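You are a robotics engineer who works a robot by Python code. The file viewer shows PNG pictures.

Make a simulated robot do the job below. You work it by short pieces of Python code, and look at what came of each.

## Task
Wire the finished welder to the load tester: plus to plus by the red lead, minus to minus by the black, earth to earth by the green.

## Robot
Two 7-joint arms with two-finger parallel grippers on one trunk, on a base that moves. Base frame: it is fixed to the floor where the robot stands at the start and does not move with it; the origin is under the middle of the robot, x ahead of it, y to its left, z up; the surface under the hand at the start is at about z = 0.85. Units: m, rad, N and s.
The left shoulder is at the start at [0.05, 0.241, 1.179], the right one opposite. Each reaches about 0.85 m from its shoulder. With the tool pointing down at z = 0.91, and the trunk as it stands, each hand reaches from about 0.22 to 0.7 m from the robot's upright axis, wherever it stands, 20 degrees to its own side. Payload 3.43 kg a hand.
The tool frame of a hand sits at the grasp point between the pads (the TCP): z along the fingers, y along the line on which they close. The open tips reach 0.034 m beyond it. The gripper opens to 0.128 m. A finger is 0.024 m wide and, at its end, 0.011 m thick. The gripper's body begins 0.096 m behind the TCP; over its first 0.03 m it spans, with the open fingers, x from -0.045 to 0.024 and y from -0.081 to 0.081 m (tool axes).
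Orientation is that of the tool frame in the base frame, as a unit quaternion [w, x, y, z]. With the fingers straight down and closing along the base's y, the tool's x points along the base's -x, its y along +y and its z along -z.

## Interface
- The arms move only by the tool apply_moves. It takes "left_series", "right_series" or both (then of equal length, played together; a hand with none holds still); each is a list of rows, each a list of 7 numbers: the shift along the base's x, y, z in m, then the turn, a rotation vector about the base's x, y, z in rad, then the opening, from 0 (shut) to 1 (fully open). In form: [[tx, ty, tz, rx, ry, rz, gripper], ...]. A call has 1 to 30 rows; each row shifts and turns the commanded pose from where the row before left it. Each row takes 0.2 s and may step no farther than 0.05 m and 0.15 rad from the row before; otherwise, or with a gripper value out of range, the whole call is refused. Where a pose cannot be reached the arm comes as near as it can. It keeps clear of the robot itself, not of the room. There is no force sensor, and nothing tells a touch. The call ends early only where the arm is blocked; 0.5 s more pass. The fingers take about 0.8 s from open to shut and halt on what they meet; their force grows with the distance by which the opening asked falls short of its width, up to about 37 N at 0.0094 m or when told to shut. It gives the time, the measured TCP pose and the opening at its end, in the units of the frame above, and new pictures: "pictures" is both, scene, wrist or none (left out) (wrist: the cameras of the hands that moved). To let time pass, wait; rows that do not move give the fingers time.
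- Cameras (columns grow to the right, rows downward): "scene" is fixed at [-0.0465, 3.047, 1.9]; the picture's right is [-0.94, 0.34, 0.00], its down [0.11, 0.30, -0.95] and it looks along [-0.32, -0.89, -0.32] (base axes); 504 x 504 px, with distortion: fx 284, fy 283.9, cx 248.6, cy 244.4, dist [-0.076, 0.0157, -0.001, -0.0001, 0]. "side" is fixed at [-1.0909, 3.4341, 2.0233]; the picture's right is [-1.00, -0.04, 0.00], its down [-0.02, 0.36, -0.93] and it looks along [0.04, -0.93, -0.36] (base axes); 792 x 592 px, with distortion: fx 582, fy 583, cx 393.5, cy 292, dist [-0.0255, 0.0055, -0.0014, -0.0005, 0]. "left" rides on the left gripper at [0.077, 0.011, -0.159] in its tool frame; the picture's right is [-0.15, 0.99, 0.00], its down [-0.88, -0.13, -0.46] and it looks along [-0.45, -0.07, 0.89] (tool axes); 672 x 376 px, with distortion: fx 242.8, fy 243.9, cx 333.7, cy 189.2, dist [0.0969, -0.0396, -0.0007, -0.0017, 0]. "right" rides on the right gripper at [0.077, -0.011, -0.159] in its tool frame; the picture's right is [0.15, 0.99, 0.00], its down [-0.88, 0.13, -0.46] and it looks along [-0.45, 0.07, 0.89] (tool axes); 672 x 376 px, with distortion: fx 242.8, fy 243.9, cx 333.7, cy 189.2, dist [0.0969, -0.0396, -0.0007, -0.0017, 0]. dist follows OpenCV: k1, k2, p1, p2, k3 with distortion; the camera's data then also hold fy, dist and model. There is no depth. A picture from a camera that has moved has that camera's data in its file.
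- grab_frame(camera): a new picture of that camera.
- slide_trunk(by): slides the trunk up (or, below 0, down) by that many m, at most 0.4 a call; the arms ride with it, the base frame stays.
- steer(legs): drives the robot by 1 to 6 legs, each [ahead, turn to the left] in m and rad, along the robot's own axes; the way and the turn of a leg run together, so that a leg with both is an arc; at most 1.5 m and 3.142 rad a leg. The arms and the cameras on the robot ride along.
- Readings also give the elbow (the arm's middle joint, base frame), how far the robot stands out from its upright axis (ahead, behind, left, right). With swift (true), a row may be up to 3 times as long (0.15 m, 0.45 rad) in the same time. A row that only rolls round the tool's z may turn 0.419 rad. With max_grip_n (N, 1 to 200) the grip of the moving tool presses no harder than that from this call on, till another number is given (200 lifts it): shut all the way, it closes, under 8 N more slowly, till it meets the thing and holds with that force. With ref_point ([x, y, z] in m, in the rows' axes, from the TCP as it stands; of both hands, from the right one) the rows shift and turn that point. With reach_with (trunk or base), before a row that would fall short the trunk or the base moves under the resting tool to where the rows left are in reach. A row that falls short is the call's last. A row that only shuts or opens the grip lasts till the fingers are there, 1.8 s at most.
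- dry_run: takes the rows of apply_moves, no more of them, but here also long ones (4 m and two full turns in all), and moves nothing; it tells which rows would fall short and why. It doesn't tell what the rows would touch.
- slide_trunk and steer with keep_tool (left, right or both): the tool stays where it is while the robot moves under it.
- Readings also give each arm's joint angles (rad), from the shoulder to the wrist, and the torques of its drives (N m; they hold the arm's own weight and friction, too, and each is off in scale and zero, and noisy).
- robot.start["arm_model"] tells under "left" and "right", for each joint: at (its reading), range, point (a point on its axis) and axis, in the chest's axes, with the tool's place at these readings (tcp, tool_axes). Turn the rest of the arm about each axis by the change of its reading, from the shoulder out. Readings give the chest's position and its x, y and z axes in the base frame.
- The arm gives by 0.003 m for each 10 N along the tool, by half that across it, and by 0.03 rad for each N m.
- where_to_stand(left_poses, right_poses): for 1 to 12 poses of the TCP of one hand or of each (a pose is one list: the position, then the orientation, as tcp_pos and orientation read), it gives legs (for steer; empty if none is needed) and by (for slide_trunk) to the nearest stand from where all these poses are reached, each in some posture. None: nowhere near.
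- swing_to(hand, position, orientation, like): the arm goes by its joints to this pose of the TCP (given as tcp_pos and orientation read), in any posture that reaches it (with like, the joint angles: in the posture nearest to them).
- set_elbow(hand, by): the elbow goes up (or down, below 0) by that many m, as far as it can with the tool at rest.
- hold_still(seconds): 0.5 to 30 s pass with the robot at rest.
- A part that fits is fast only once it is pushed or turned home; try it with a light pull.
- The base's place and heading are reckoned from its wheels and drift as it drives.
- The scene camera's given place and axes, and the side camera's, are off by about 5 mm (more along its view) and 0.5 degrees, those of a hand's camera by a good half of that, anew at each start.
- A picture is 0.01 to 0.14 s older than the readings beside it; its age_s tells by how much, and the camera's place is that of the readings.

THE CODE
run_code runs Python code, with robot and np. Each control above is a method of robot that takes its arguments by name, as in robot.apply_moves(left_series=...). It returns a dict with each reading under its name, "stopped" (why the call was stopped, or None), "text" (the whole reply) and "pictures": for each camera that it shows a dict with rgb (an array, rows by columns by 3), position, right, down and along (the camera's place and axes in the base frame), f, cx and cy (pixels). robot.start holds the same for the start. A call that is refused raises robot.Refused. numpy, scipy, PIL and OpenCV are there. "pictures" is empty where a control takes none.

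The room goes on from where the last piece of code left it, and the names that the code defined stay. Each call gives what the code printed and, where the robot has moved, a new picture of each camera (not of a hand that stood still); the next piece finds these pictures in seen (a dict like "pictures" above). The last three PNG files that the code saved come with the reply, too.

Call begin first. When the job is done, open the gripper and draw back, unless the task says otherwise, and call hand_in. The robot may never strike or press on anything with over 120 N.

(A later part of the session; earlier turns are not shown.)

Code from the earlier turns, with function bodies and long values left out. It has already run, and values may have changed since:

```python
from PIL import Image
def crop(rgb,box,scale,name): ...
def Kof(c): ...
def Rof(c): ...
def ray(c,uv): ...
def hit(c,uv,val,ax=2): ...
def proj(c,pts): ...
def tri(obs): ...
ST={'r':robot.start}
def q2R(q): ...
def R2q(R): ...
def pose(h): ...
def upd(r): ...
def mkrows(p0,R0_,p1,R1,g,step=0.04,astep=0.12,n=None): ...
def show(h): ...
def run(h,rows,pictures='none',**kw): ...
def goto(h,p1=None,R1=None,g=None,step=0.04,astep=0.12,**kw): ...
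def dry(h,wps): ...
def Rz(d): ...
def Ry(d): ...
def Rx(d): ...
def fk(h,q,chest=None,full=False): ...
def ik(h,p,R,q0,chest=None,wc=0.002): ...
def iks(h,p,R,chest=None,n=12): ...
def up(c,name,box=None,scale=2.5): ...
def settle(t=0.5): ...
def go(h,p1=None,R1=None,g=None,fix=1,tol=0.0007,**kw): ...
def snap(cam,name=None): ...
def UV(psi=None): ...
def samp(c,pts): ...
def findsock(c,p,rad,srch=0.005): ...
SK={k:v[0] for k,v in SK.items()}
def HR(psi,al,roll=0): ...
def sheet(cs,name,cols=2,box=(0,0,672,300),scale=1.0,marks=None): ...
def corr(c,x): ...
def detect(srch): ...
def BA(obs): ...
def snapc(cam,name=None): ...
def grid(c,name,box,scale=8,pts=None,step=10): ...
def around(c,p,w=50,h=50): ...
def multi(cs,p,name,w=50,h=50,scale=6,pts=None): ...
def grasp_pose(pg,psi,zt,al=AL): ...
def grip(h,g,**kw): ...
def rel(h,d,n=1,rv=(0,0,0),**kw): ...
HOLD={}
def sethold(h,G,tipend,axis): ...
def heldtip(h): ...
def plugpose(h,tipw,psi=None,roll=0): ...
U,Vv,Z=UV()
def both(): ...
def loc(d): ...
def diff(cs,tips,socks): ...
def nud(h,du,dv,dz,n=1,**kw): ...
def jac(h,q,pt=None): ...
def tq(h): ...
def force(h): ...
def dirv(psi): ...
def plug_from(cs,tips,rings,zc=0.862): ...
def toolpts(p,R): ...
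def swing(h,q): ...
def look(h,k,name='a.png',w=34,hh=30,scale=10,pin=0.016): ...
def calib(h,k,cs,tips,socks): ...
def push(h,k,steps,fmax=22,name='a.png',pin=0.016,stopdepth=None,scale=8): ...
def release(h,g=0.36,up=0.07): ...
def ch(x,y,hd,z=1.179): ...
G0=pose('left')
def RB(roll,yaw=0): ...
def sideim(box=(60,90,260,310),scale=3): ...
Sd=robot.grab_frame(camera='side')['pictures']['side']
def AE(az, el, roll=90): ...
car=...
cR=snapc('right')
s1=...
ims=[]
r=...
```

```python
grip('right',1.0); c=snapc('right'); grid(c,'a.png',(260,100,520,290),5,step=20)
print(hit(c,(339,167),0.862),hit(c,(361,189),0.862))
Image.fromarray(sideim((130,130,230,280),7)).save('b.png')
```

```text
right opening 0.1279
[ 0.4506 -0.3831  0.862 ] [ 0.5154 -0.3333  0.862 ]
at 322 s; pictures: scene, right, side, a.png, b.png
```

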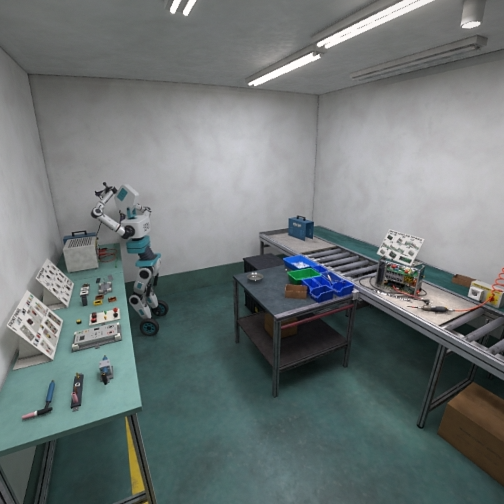

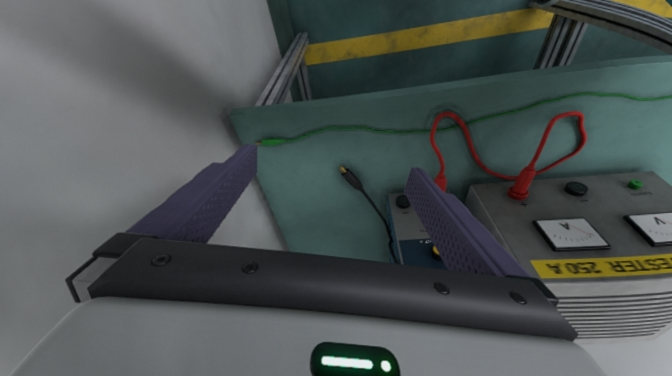

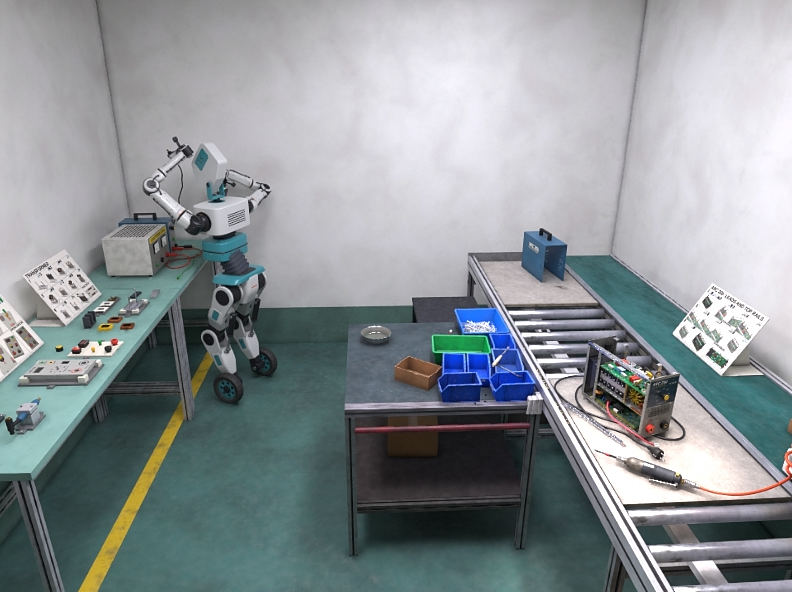

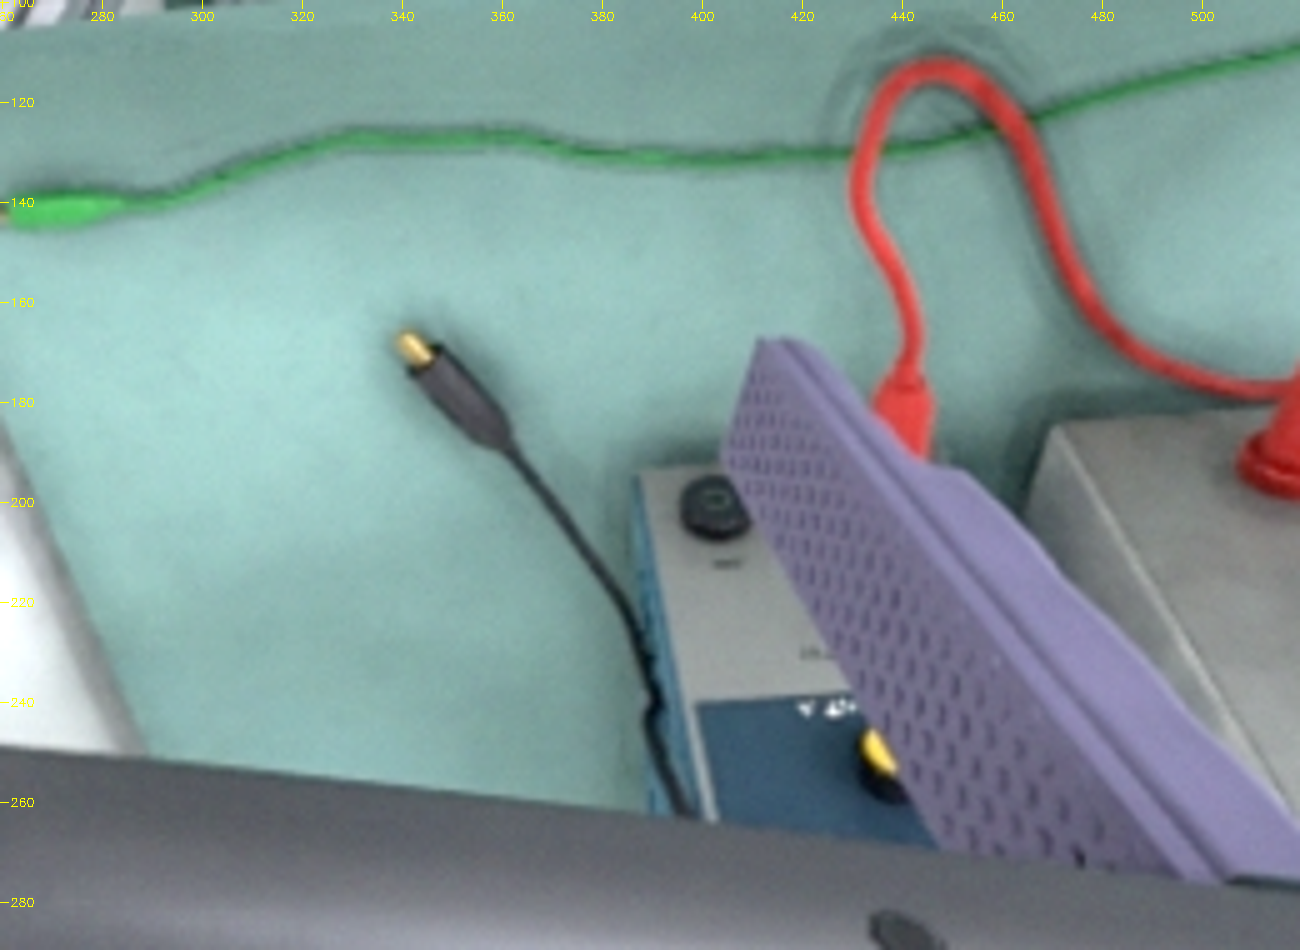

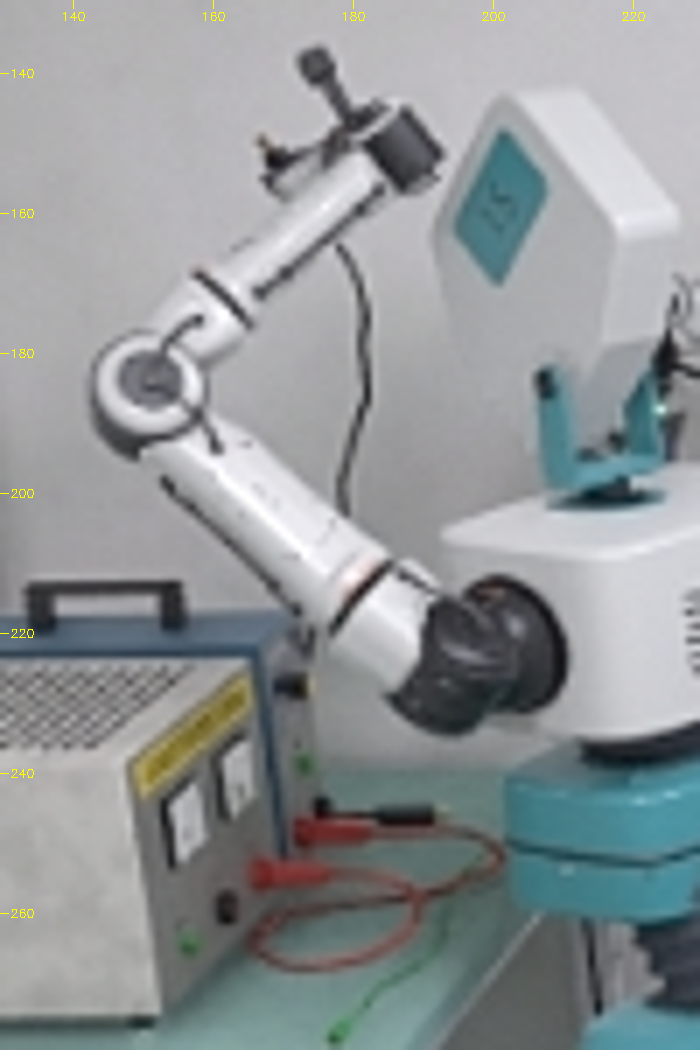

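```python
r=upd(robot.steer(legs=[[-0.09,0]],keep_tool='left')); settle(); show('left'); print(ST['r']['robot x, y, heading'])
s2=[([0.36,-0.13,1.62],AE(-48,-5,60)),([0.36,-0.05,1.55],AE(-42,-20,50)),([0.375,0.02,1.46],AE(-35,-35,42))]
r=dry('left',s2); ims=[]
if 'every row' in r['text']:
  for wv in s2:
    r=go('left',*wv,step=0.012,astep=0.05,fix=0); show('left'); c=snapc('right'); ims.append(grid(c,None,(280,110,540,280),3,step=20))
    if r.get('stopped') or ST['r']['left_opening']<0.016: break
  while len(ims)%2: ims.append(ims[0]*0)
  Image.fromarray(np.vstack([np.hstack(ims[i:i+2]) for i in range(0,len(ims),2)])).save('a.png')
```

```text
left t 325.0 p [ 0.408  -0.1216  1.5217] x [0.468 0.222 0.855] z [ 0.665 -0.727 -0.174] open 0.02 q [2.213, 0.253, -1.007, 1.473, 1.103, -1.381, -1.78] elb [0.3348, 0.263, 1.3682]
[-0.0395, 0.079, -0.344]
every row is in reach
left t 328.8 p [ 0.3603 -0.1277  1.6185] x [0.423 0.276 0.863] z [ 0.669 -0.738 -0.092] open 0.02 q [2.416, 0.094, -0.946, 1.155, 1.117, -1.382, -1.883] elb [0.2817, 0.2323, 1.4191]
left t 331.6 p [ 0.3615 -0.0497  1.5489] x [0.621 0.304 0.722] z [ 0.7   -0.631 -0.336] open 0.02 q [2.379, 0.239, -0.897, 1.363, 1.264, -1.714, -1.644] elb [0.3026, 0.2737, 1.4089]
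left t 334.8 p [0.3748 0.0184 1.4624] x [0.741 0.388 0.548] z [ 0.67  -0.465 -0.578] open 0.02 q [2.45, 0.464, -1.133, 1.543, 1.609, -1.792, -1.377] elb [0.2993, 0.3424, 1.4013]
at 335 s; pictures: scene, right, left, side, a.png
```

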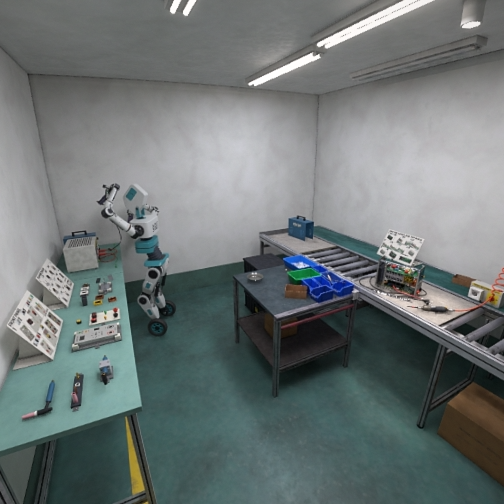

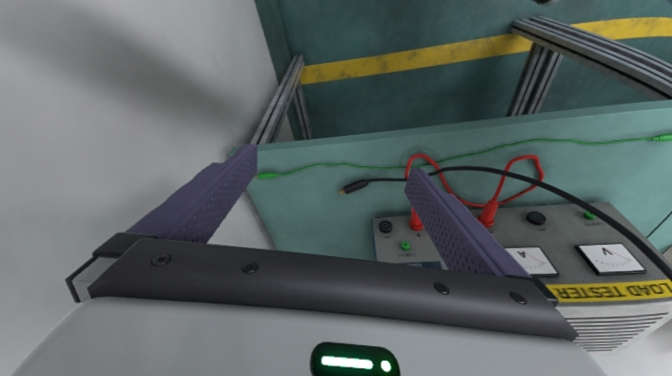

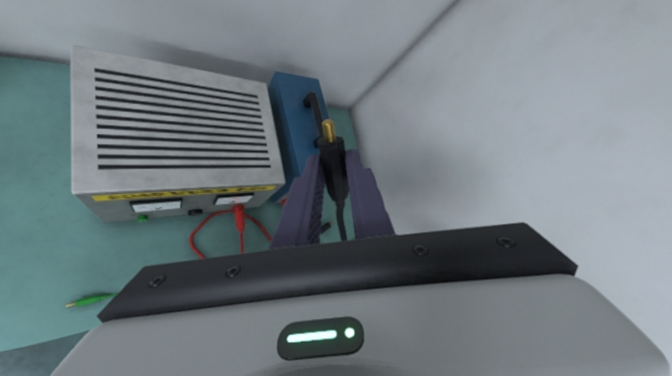

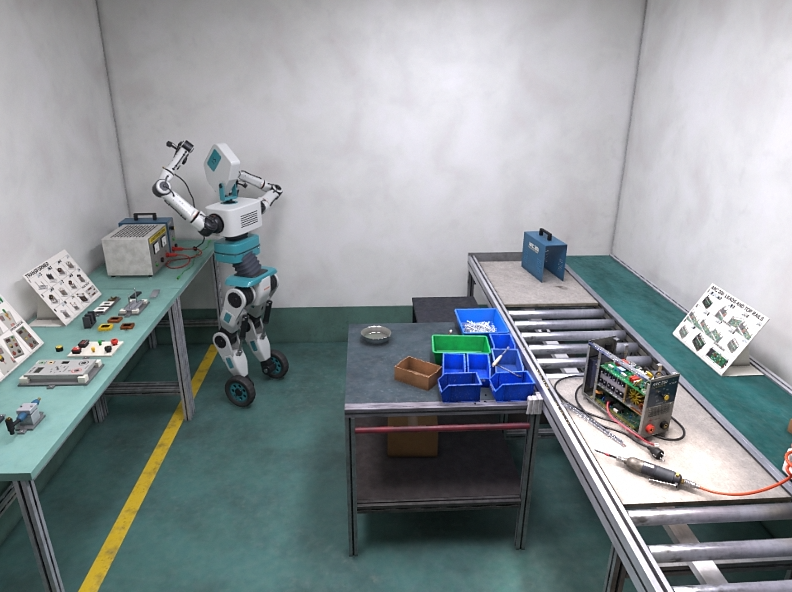

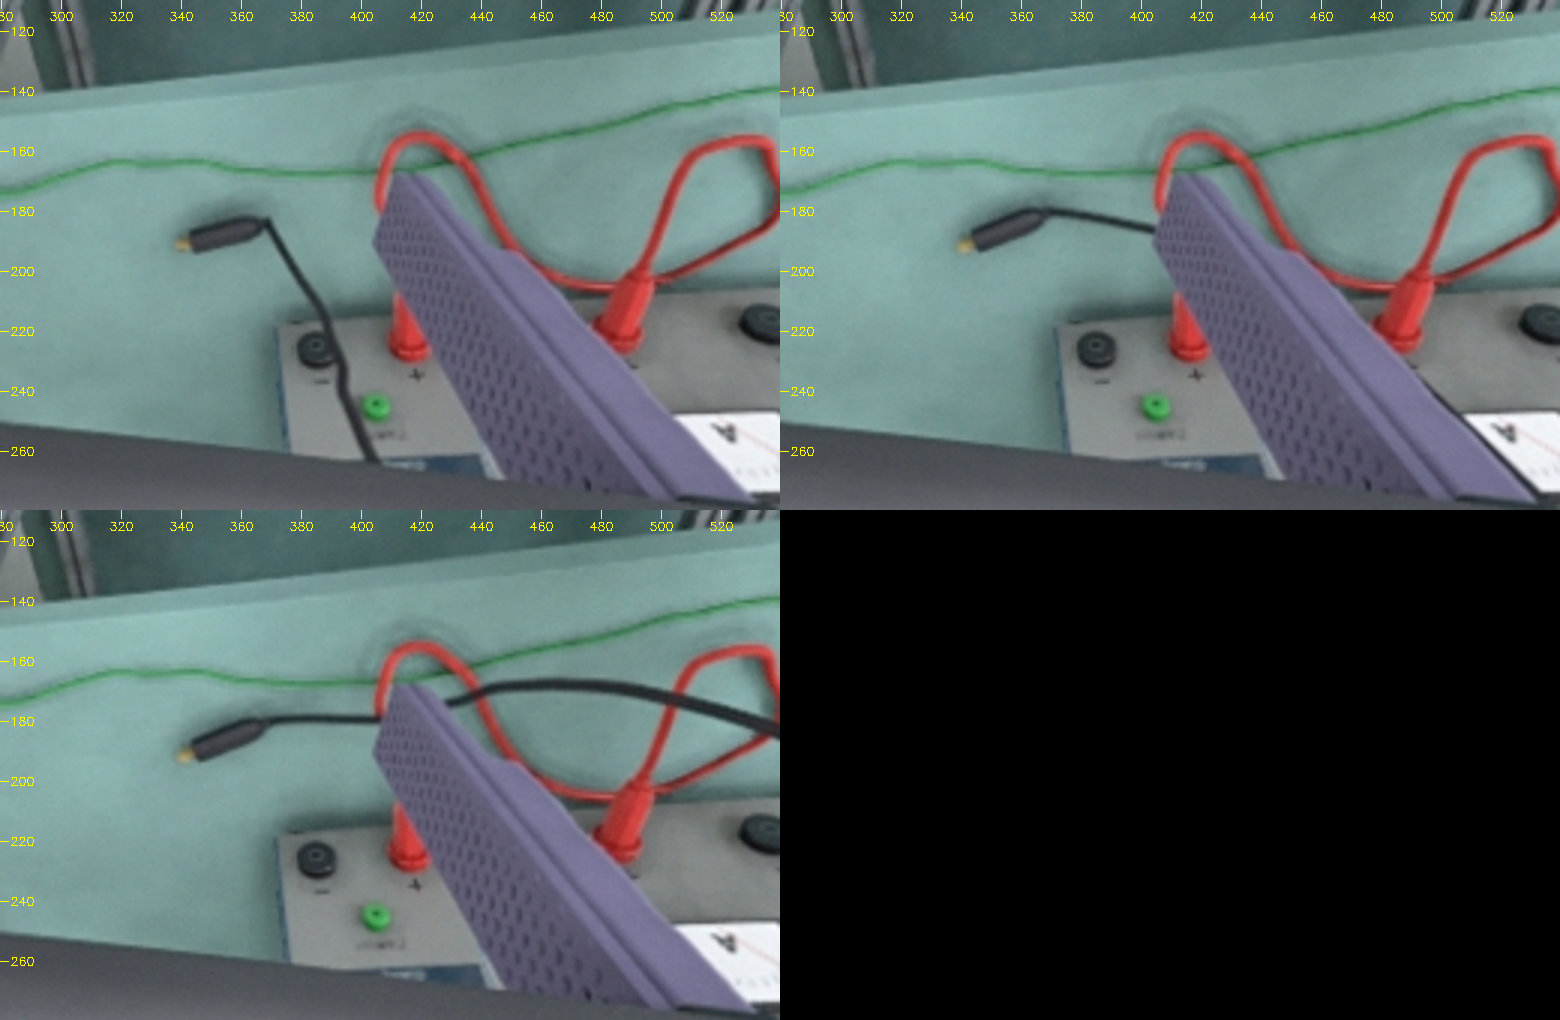

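```python
s3=[([0.41,0.13,1.33],AE(-12,-52,15))]
r=dry('left',s3)
if 'every row' in r['text']:
    go('left',*s3[0],step=0.012,astep=0.05,fix=0); show('left')
    c1=snapc('right')
    r=upd(robot.steer(legs=[[0,0.444]],keep_tool='left')); settle(); show('left'); show('right'); print(ST['r']['robot x, y, heading'])
    s4=[([0.41,0.23,1.17],AE(0,-68,3)),([0.40,0.31,1.02],AE(0,-78,0)),([0.39,0.345,0.93],Rz(-4)*Rz(4.7).inv()*G0[1])]
    r=dry('left',s4)
    up(c1,'a.png',scale=2)
```

```text
every row is in reach
left t 339.6 p [0.4113 0.1294 1.3279] x [0.399 0.902 0.161] z [ 0.609 -0.13  -0.783] open 0.02 q [2.508, 0.754, -1.48, 1.854, 1.805, -1.854, -0.599] elb [0.292, 0.4245, 1.3717]
left t 344.6 p [0.4109 0.1253 1.3272] x [0.407 0.899 0.158] z [ 0.607 -0.137 -0.783] open 0.02 q [2.365, 0.335, -1.424, 1.552, 1.77, -1.583, -0.827] elb [0.1885, 0.4213, 1.3929]
right t 344.6 p [ 0.3238 -0.2219  1.1483] x [-0.935 -0.237 -0.262] z [ 0.253  0.066 -0.965] open 0.1279 q [2.278, 1.393, -1.552, 2.194, 1.943, -1.857, 0.712] elb [0.1169, -0.4558, 1.2288]
[-0.0381, 0.0765, 0.095]
every row is in reach
at 345 s; pictures: scene, right, left, side, a.png
```

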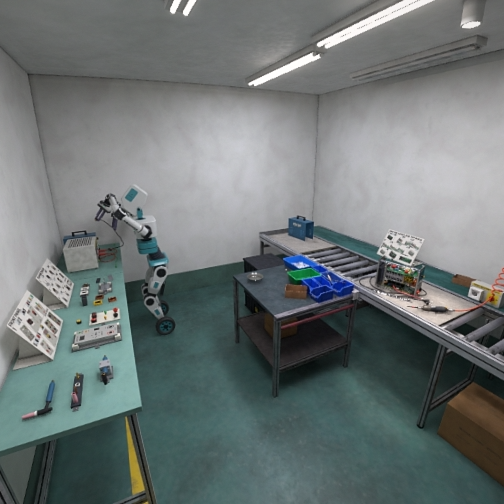

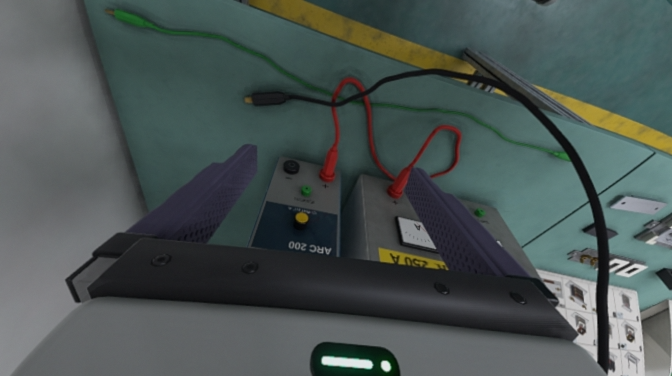

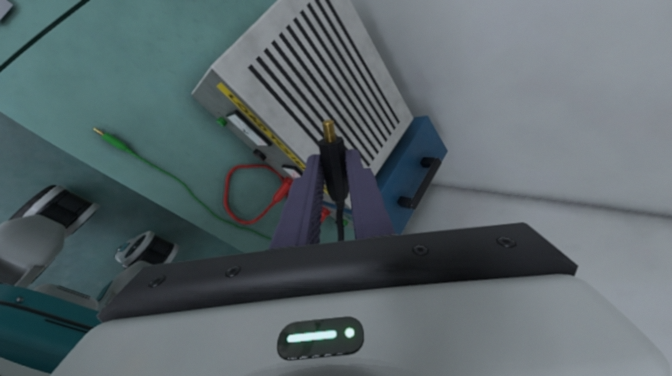

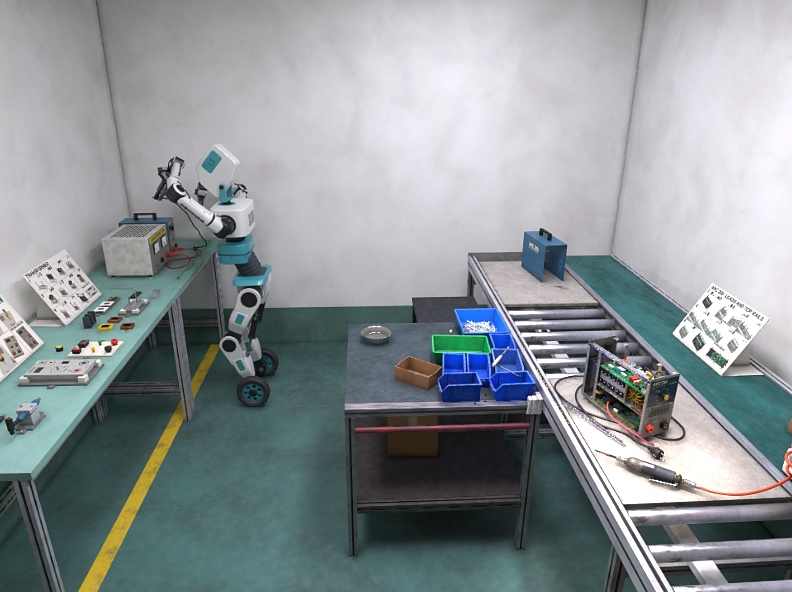

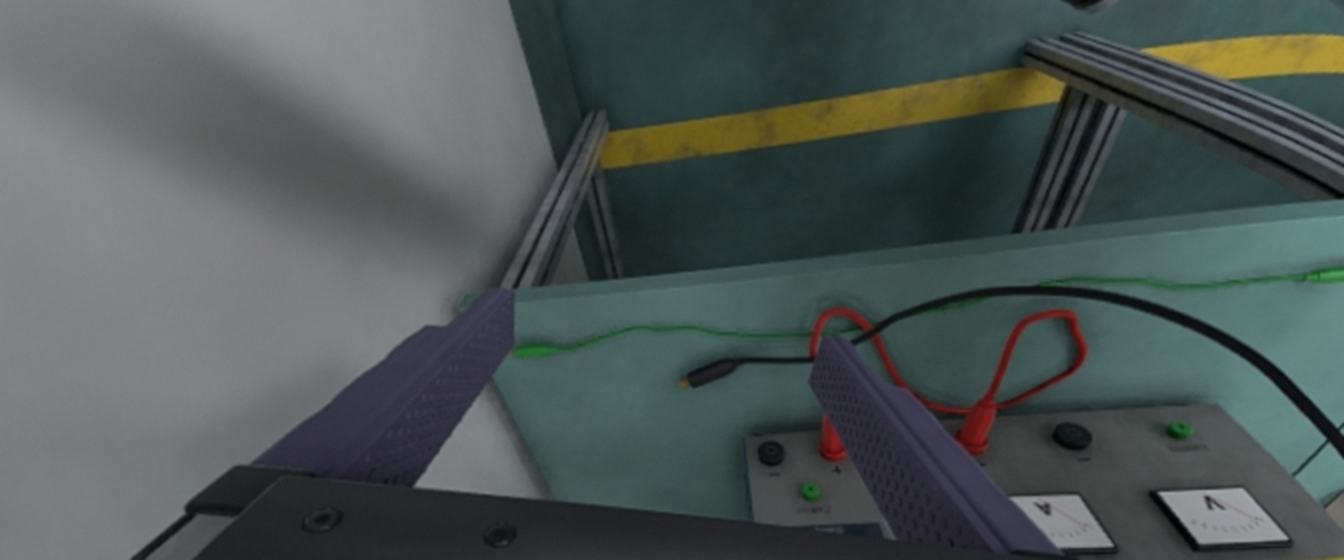

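```python
Rend=Rz(-3)*G0[1]
s4=[([0.425,0.26,1.19],AE(3,-68,0)),([0.415,0.33,1.04],AE(3,-78,0)),([0.395,0.355,0.93],Rend)]
r=dry('left',s4); cs=[]
if 'every row' in r['text']:
  for wv in s4:
    r=go('left',*wv,step=0.012,astep=0.05,fix=0); show('left'); cs.append(snapc('right'))
    if r.get('stopped') or ST['r']['left_opening']<0.016: break
  sheet(cs,'a.png',cols=1,box=(100,0,672,220),scale=2)
```

```text
every row is in reach
left t 349.0 p [0.4251 0.2612 1.1897] x [-0.053  0.999 -0.   ] z [ 0.376  0.02  -0.926] open 0.02 q [2.194, 0.627, -1.606, 1.758, 1.785, -1.625, -0.471] elb [0.1875, 0.5071, 1.3308]
left t 352.9 p [0.416  0.3283 1.0395] x [-0.052  0.999  0.003] z [ 0.208  0.014 -0.978] open 0.02 q [1.962, 0.845, -1.759, 1.902, 1.67, -1.477, -0.564] elb [0.1756, 0.5588, 1.2624]
left t 355.7 p [0.3942 0.3546 0.9297] x [-0.029  0.997 -0.071] z [ 0.187 -0.064 -0.98 ] open 0.02 q [1.751, 1.004, -1.854, 2.002, 1.491, -1.244, -0.616] elb [0.1499, 0.5876, 1.2048]
at 356 s; pictures: scene, left, side, a.png
```

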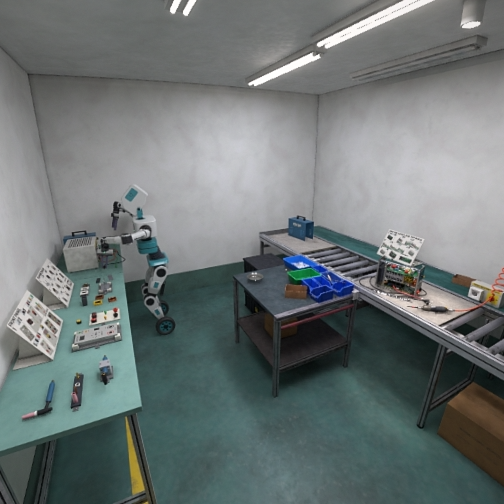

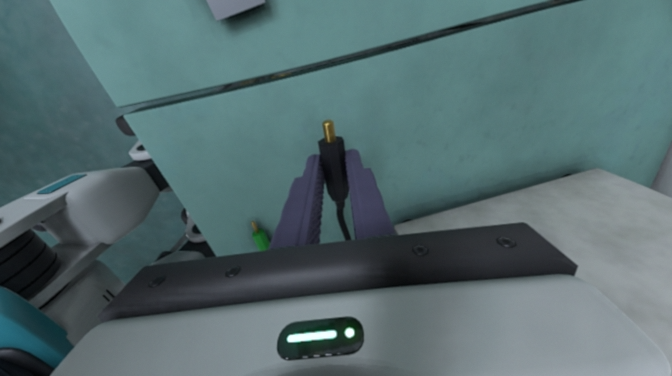

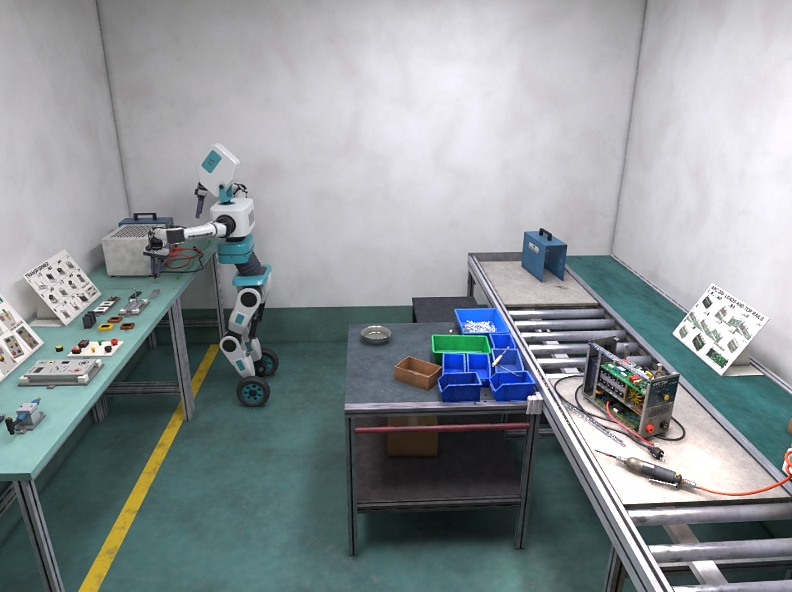

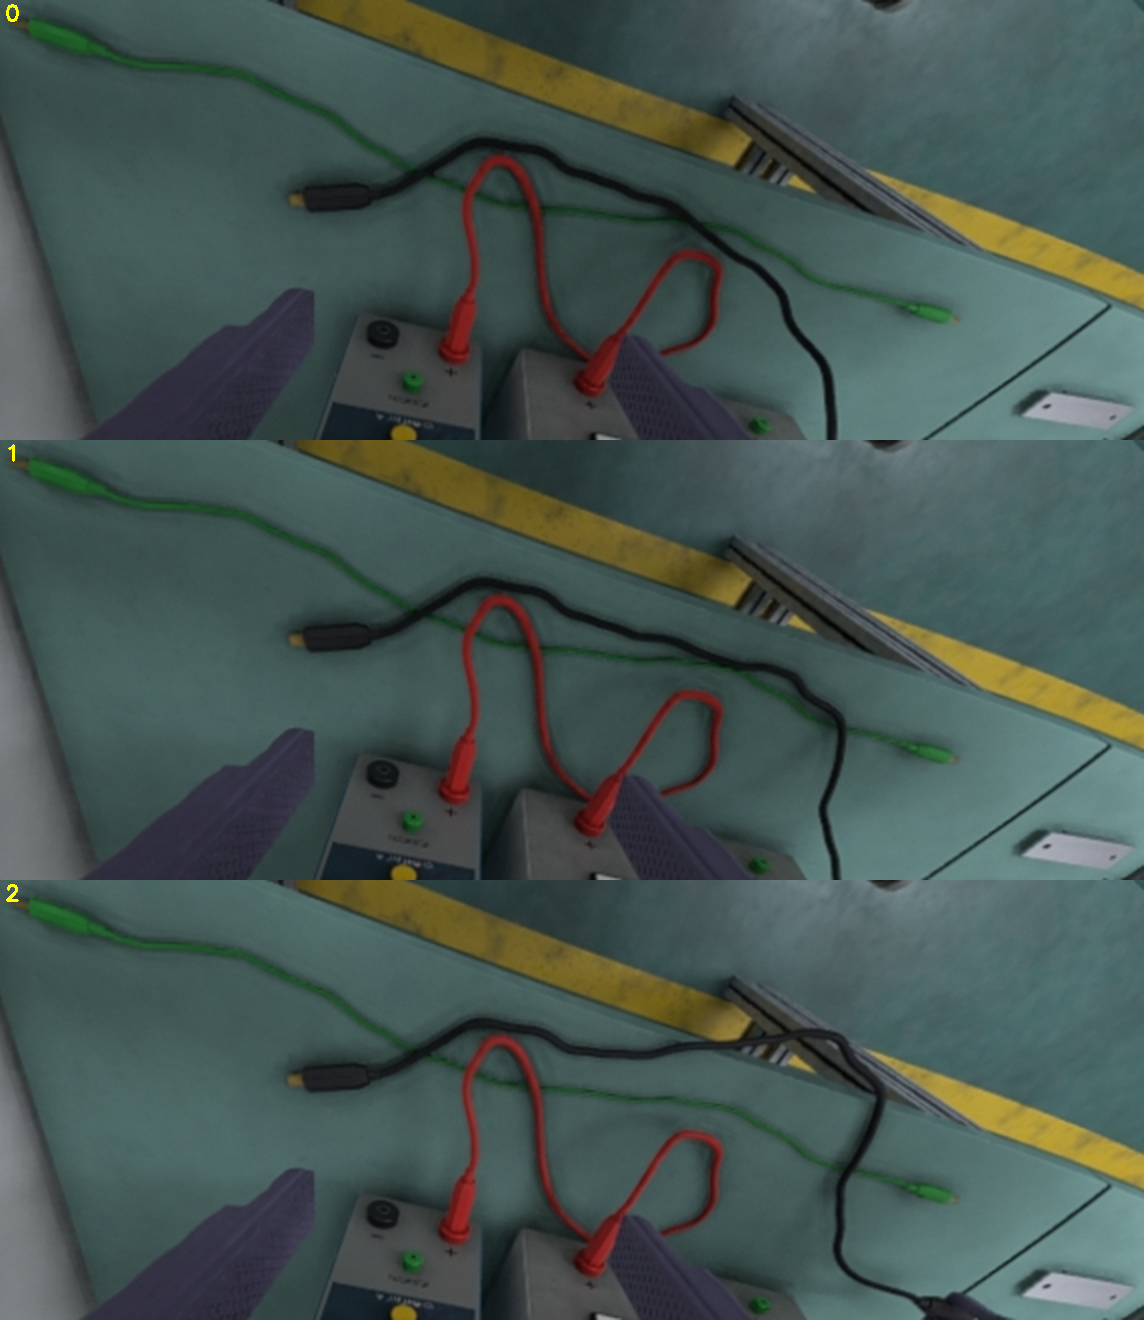

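```python
Rend=Rz(-28)*G0[1]
s5=[([0.43,0.40,0.95],Rz(-15)*G0[1]),([0.47,0.425,0.92],Rend)]
r=dry('left',s5); cs=[]
if 'every row' in r['text']:
  for wv in s5:
    r=go('left',*wv,step=0.01,astep=0.05,fix=0); show('left'); cs.append(snapc('right'))
  sheet(cs,'a.png',cols=1,box=(100,0,672,300),scale=2)
```

```text
every row is in reach
left t 357.9 p [0.4299 0.4008 0.9514] x [ 0.186  0.98  -0.068] z [ 0.181 -0.103 -0.978] open 0.02 q [1.756, 1.035, -1.805, 1.805, 1.614, -1.271, -1.079] elb [0.139, 0.5917, 1.2115]
left t 359.9 p [0.4715 0.4254 0.9191] x [ 0.396  0.916 -0.066] z [ 0.143 -0.132 -0.981] open 0.02 q [1.651, 0.944, -1.796, 1.532, 1.677, -1.223, -1.496] elb [0.1677, 0.5792, 1.1952]
at 360 s; pictures: scene, left, side, a.png
```

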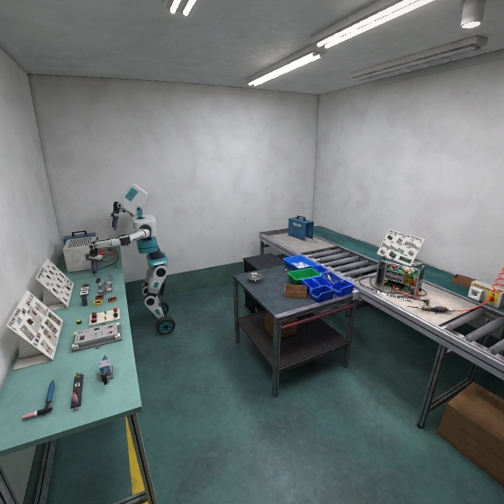

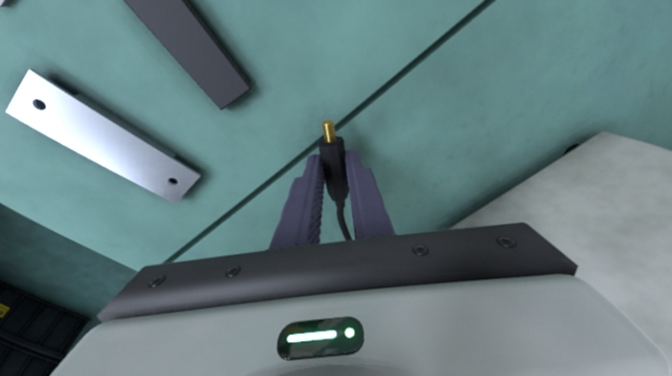

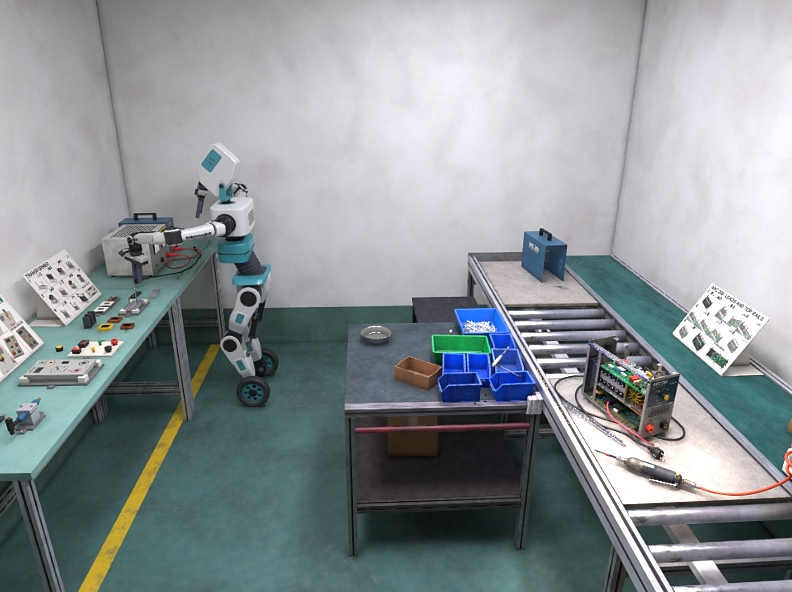

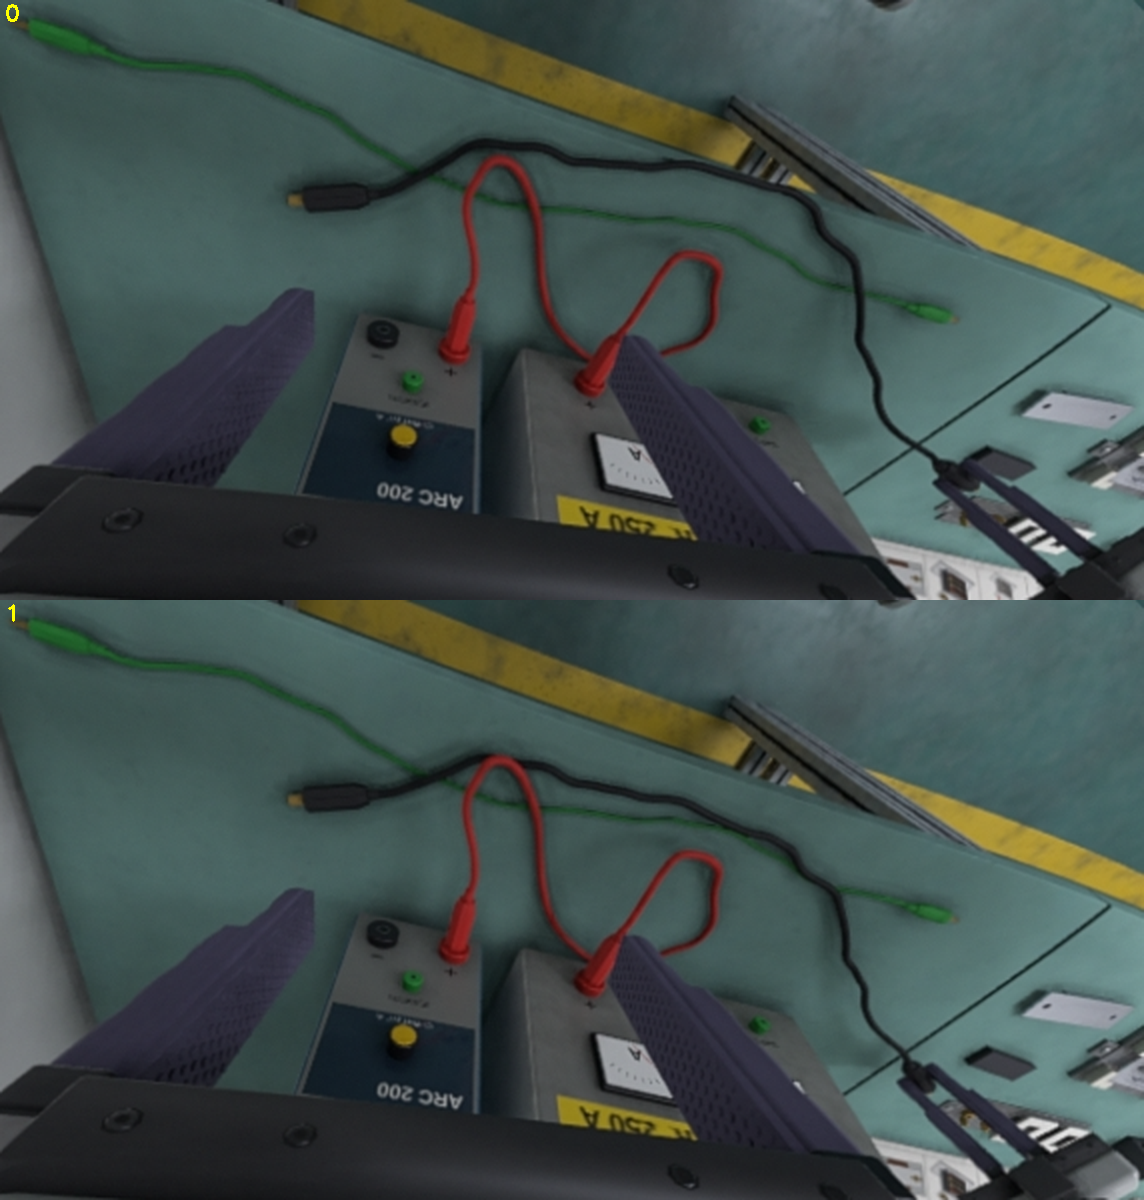

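```python
go('left',[0.468,0.412,0.8905],Rend,step=0.006,fix=0)
grip('left',0.2); grip('left',0.32); rel('left',[-0.008,0.004,0.06],4)
cA_=snapc('left')
c=snapc('right'); tB=hit(c,(100+289/2,(799-600)/2),0.862); bB=hit(c,(100+366/2,(796-600)/2),0.862); print(tB,bB)
psi=np.degrees(np.arctan2(*(tB-bB)[[1,0]])); print(psi)
pg=bB+0.028*dirv(psi); pt,Rg=grasp_pose(pg,psi,0.889)
w=[([0.39,-0.30,1.0],HR(-20,15)),(pt+[0,0,0.05],Rg)]
r=dry('right',w)
if 'every row' in r['text']:
    go('right',*w[0],g=0.36,fix=0); cB=snapc('right'); go('right',*w[1]); cC=snapc('right'); show('right')
    multi([cB,cC],pg,'a.png',50,50,7)
```

```text
left opening 0.0259
left opening 0.0407
[ 0.4425 -0.3522  0.862 ] [ 0.4125 -0.2916  0.862 ]
-63.68604249095292
every row is in reach
right t 371.8 p [ 0.4185 -0.3062  0.9385] x [-0.412  0.828 -0.381] z [ 0.166 -0.343 -0.925] open 0.0457 q [1.862, 1.258, -1.967, 2.039, 1.239, -1.58, 1.984] elb [0.17, -0.4366, 1.1993]
[(280, 83), (287, 83)] 7
at 372 s; pictures: scene, right, left, side, a.png
```

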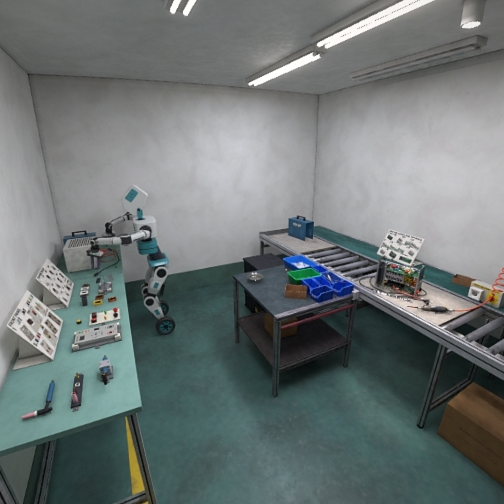

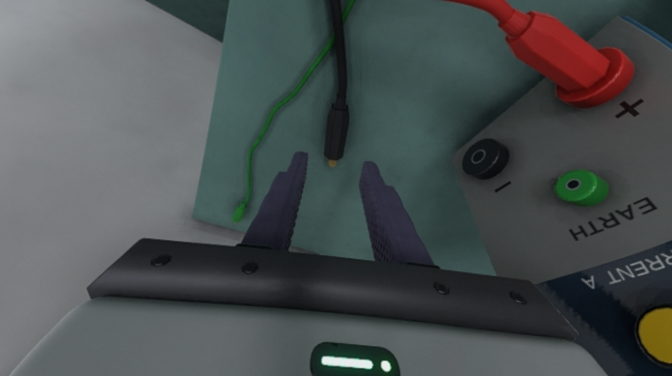

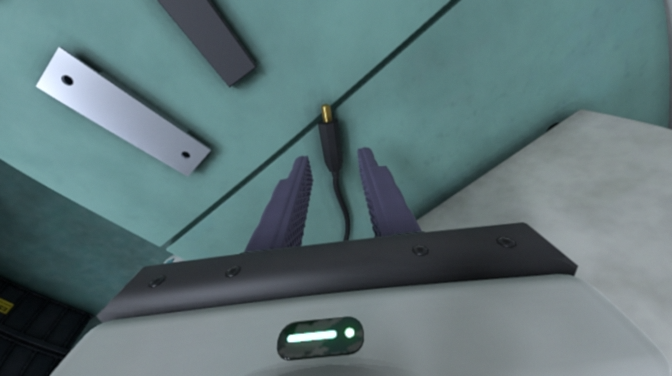

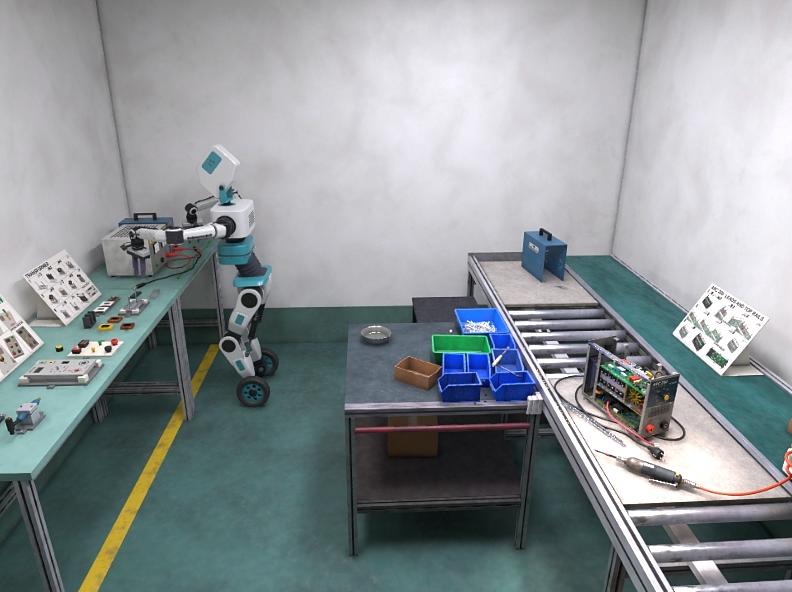

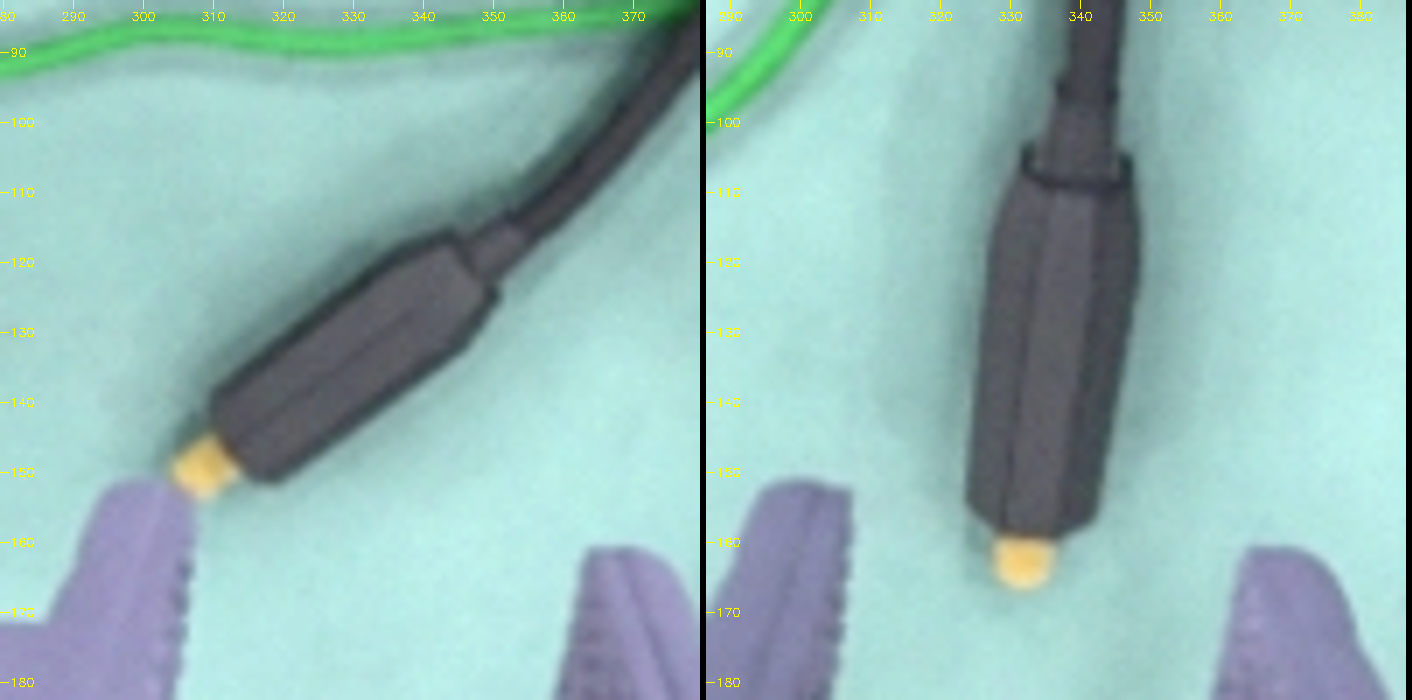

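```python
te,bk,ax,psi=plug_from([cB,cC],[(306.5,150.8),(331.9,163.5)],[(347.5,120),(339.6,105)],0.8615)
pg=bk+ax*0.028
pt,Rg=grasp_pose(pg,psi,0.8885); print(pt)
go('right',pt+[0,0,0.025],Rg,fix=0,step=0.02); go('right',pt,Rg,step=0.008,fix=2); show('right'); print(tq('right'))
c0=snapc('right')
grip('right',0.2); grip('right',0.0); G0=pose('right'); c1=snapc('right')
sethold('right',G0,te,ax); print(HOLD['right'])
rel('right',[0,0,0.04],4); c2=snapc('right'); show('right')
Image.fromarray(np.hstack([grid(c,None,(295,115,375,220),6,pts=[te,bk] if c is not c2 else None) for c in (c0,c1,c2)])).save('a.png')
```

```text
tri [ 0.4436 -0.3536  0.8613] [array([ 0., -0.]), array([0., 0.])] [ 0.4109 -0.2928  0.8603] [array([ 0.1, -0.5]), array([0.3, 0.6])]
plane [ 0.4434 -0.3535  0.8615] [ 0.4105 -0.2924  0.8615] len 0.0694466881682965 psi -61.665746370773434
[ 0.4186 -0.3074  0.8885]
right t 376.5 p [ 0.4167 -0.3073  0.8898] x [-0.446  0.813 -0.374] z [ 0.18  -0.328 -0.927] open 0.0457 q [1.751, 1.26, -2.004, 2.037, 1.14, -1.461, 1.998] elb [0.1727, -0.4375, 1.1868]
[ 8.91 -1.61  5.94  0.59 -0.33 -0.27  0.06]
right opening 0.0258
right opening 0.0195
{'tip': array([-0.0387,  0.001 ,  0.0464]), 'ax': array([-0.926 , -0.0098,  0.3773])}
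right t 381.0 p [ 0.4171 -0.3071  0.9307] x [-0.444  0.813 -0.376] z [ 0.178 -0.331 -0.927] open 0.0195 q [1.829, 1.279, -1.967, 2.054, 1.206, -1.545, 1.955] elb [0.1627, -0.4408, 1.197]
at 381 s; pictures: scene, right, side, a.png
```

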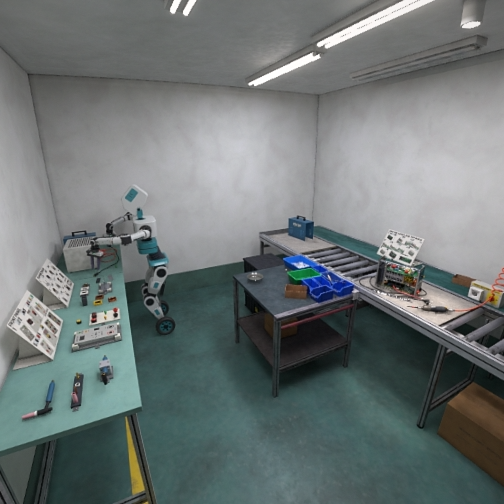

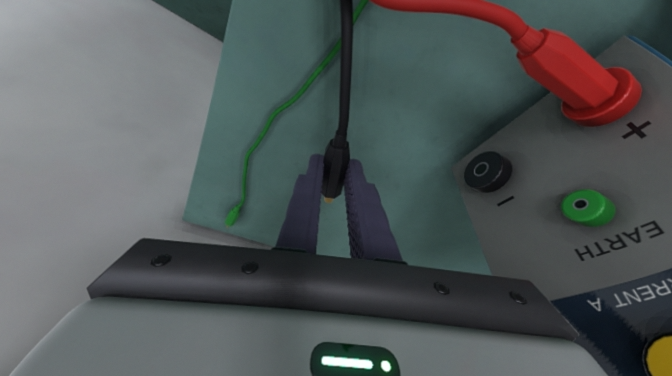

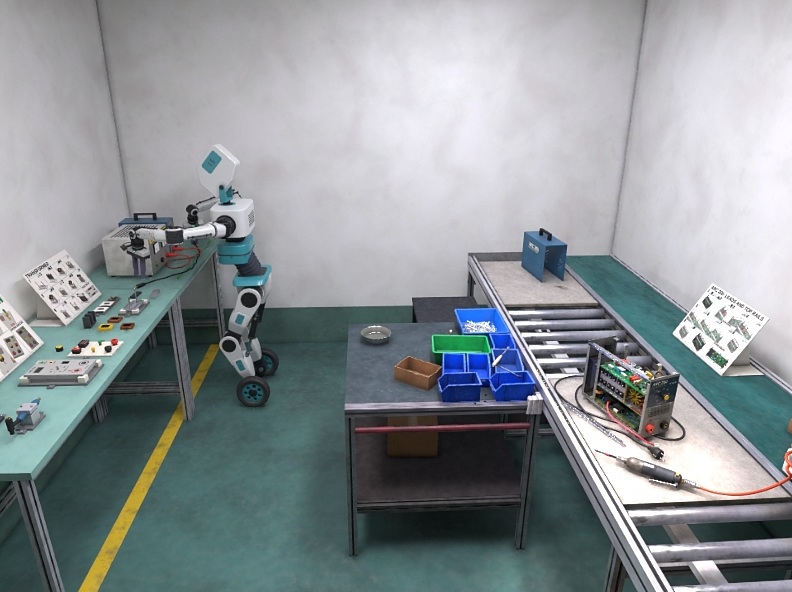

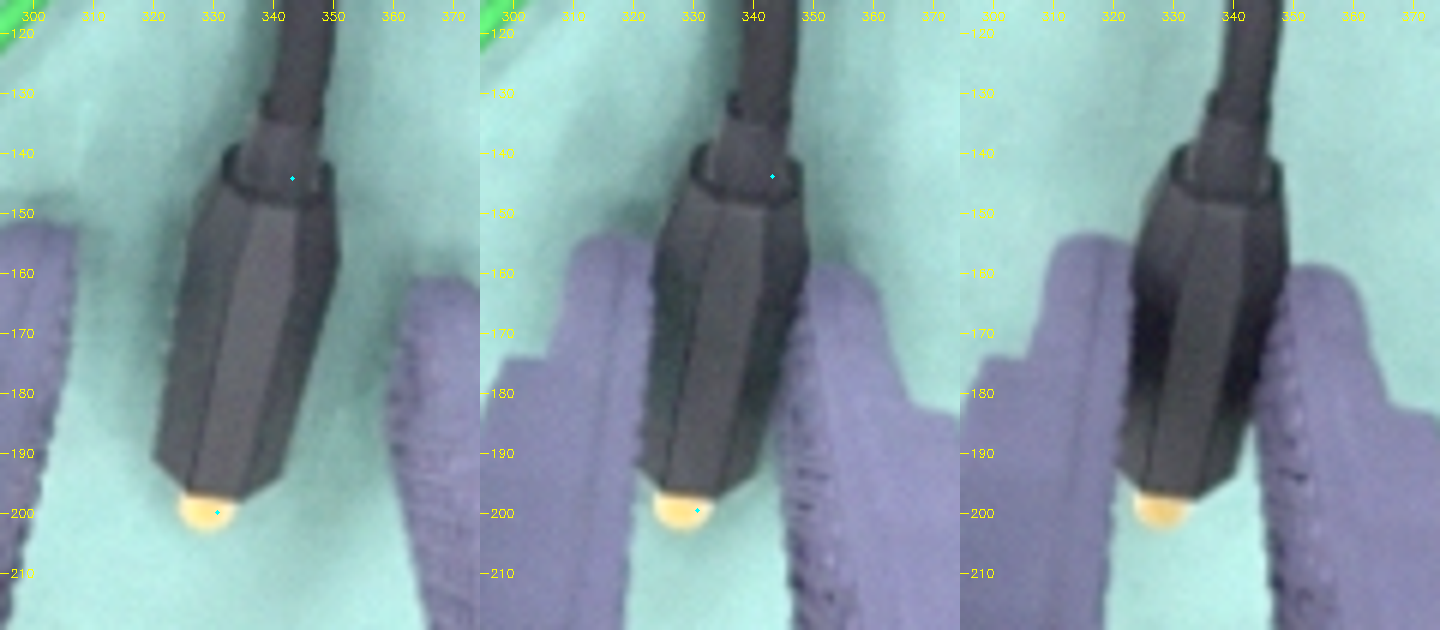

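```python
HOLD['right']['tip'][1]=-0.0012; HOLD['right']['ax'][1]=0; HOLD['right']['ax']/=np.linalg.norm(HOLD['right']['ax'])
ws=[plugpose('right',[0.475,-0.30,0.905],-25),plugpose('right',SK['W-']-0.025*U)]
r=dry('right',ws)
if 'every row' in r['text']:
    goto('right',*ws[0],step=0.015,astep=0.07); go('right',*ws[1],step=0.015,astep=0.07); show('right')
wl=[([0.40,0.36,1.03],HR(-75,15)),([0.375,0.12,1.03],HR(-65,30)),([0.41,-0.115,0.96],HR(-62,38))]
r=dry('left',wl)
if 'every row' in r['text']:
    goto('left',*wl[0],g=0.5); goto('left',*wl[1]); go('left',*wl[2],fix=0,step=0.025); show('left')
cs=look('right','W-')
print([findsock(c,SK['W-'],r_,0.006) for c,r_ in zip(cs,(0.007,0.009))])
```

```text
every row is in reach
right t 387.1 p [ 0.4342 -0.2476  0.9293] x [-0.924 -0.093 -0.371] z [ 0.37   0.032 -0.928] open 0.0195 q [1.778, 1.428, -1.897, 2.135, 1.264, -1.169, 0.764] elb [0.1236, -0.4541, 1.1821]
every row is in reach
left t 393.4 p [ 0.4107 -0.1152  0.9615] x [-0.369  0.698 -0.614] z [ 0.294 -0.539 -0.789] open 0.0638 q [1.663, -0.08, -1.77, 1.525, 1.307, -0.787, 0.597] elb [0.3002, 0.3063, 1.2063]
pred sock-tip [24.49 -2.17  1.54] axis [1000.    1.   -6.]
pred px tip [array([329.2, 198.4]), array([345.7, 188.8])] sock [array([324.1, 213.7]), array([361.3, 191.1])]
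[(293, 173), (316, 159)] 10
[(array([323.5714, 214.8468]), np.float64(0.3690068229338704)), (array([363.0627, 190.4253]), np.float64(0.4464410336070175))]
at 394 s; pictures: scene, right, left, side, a.png
```

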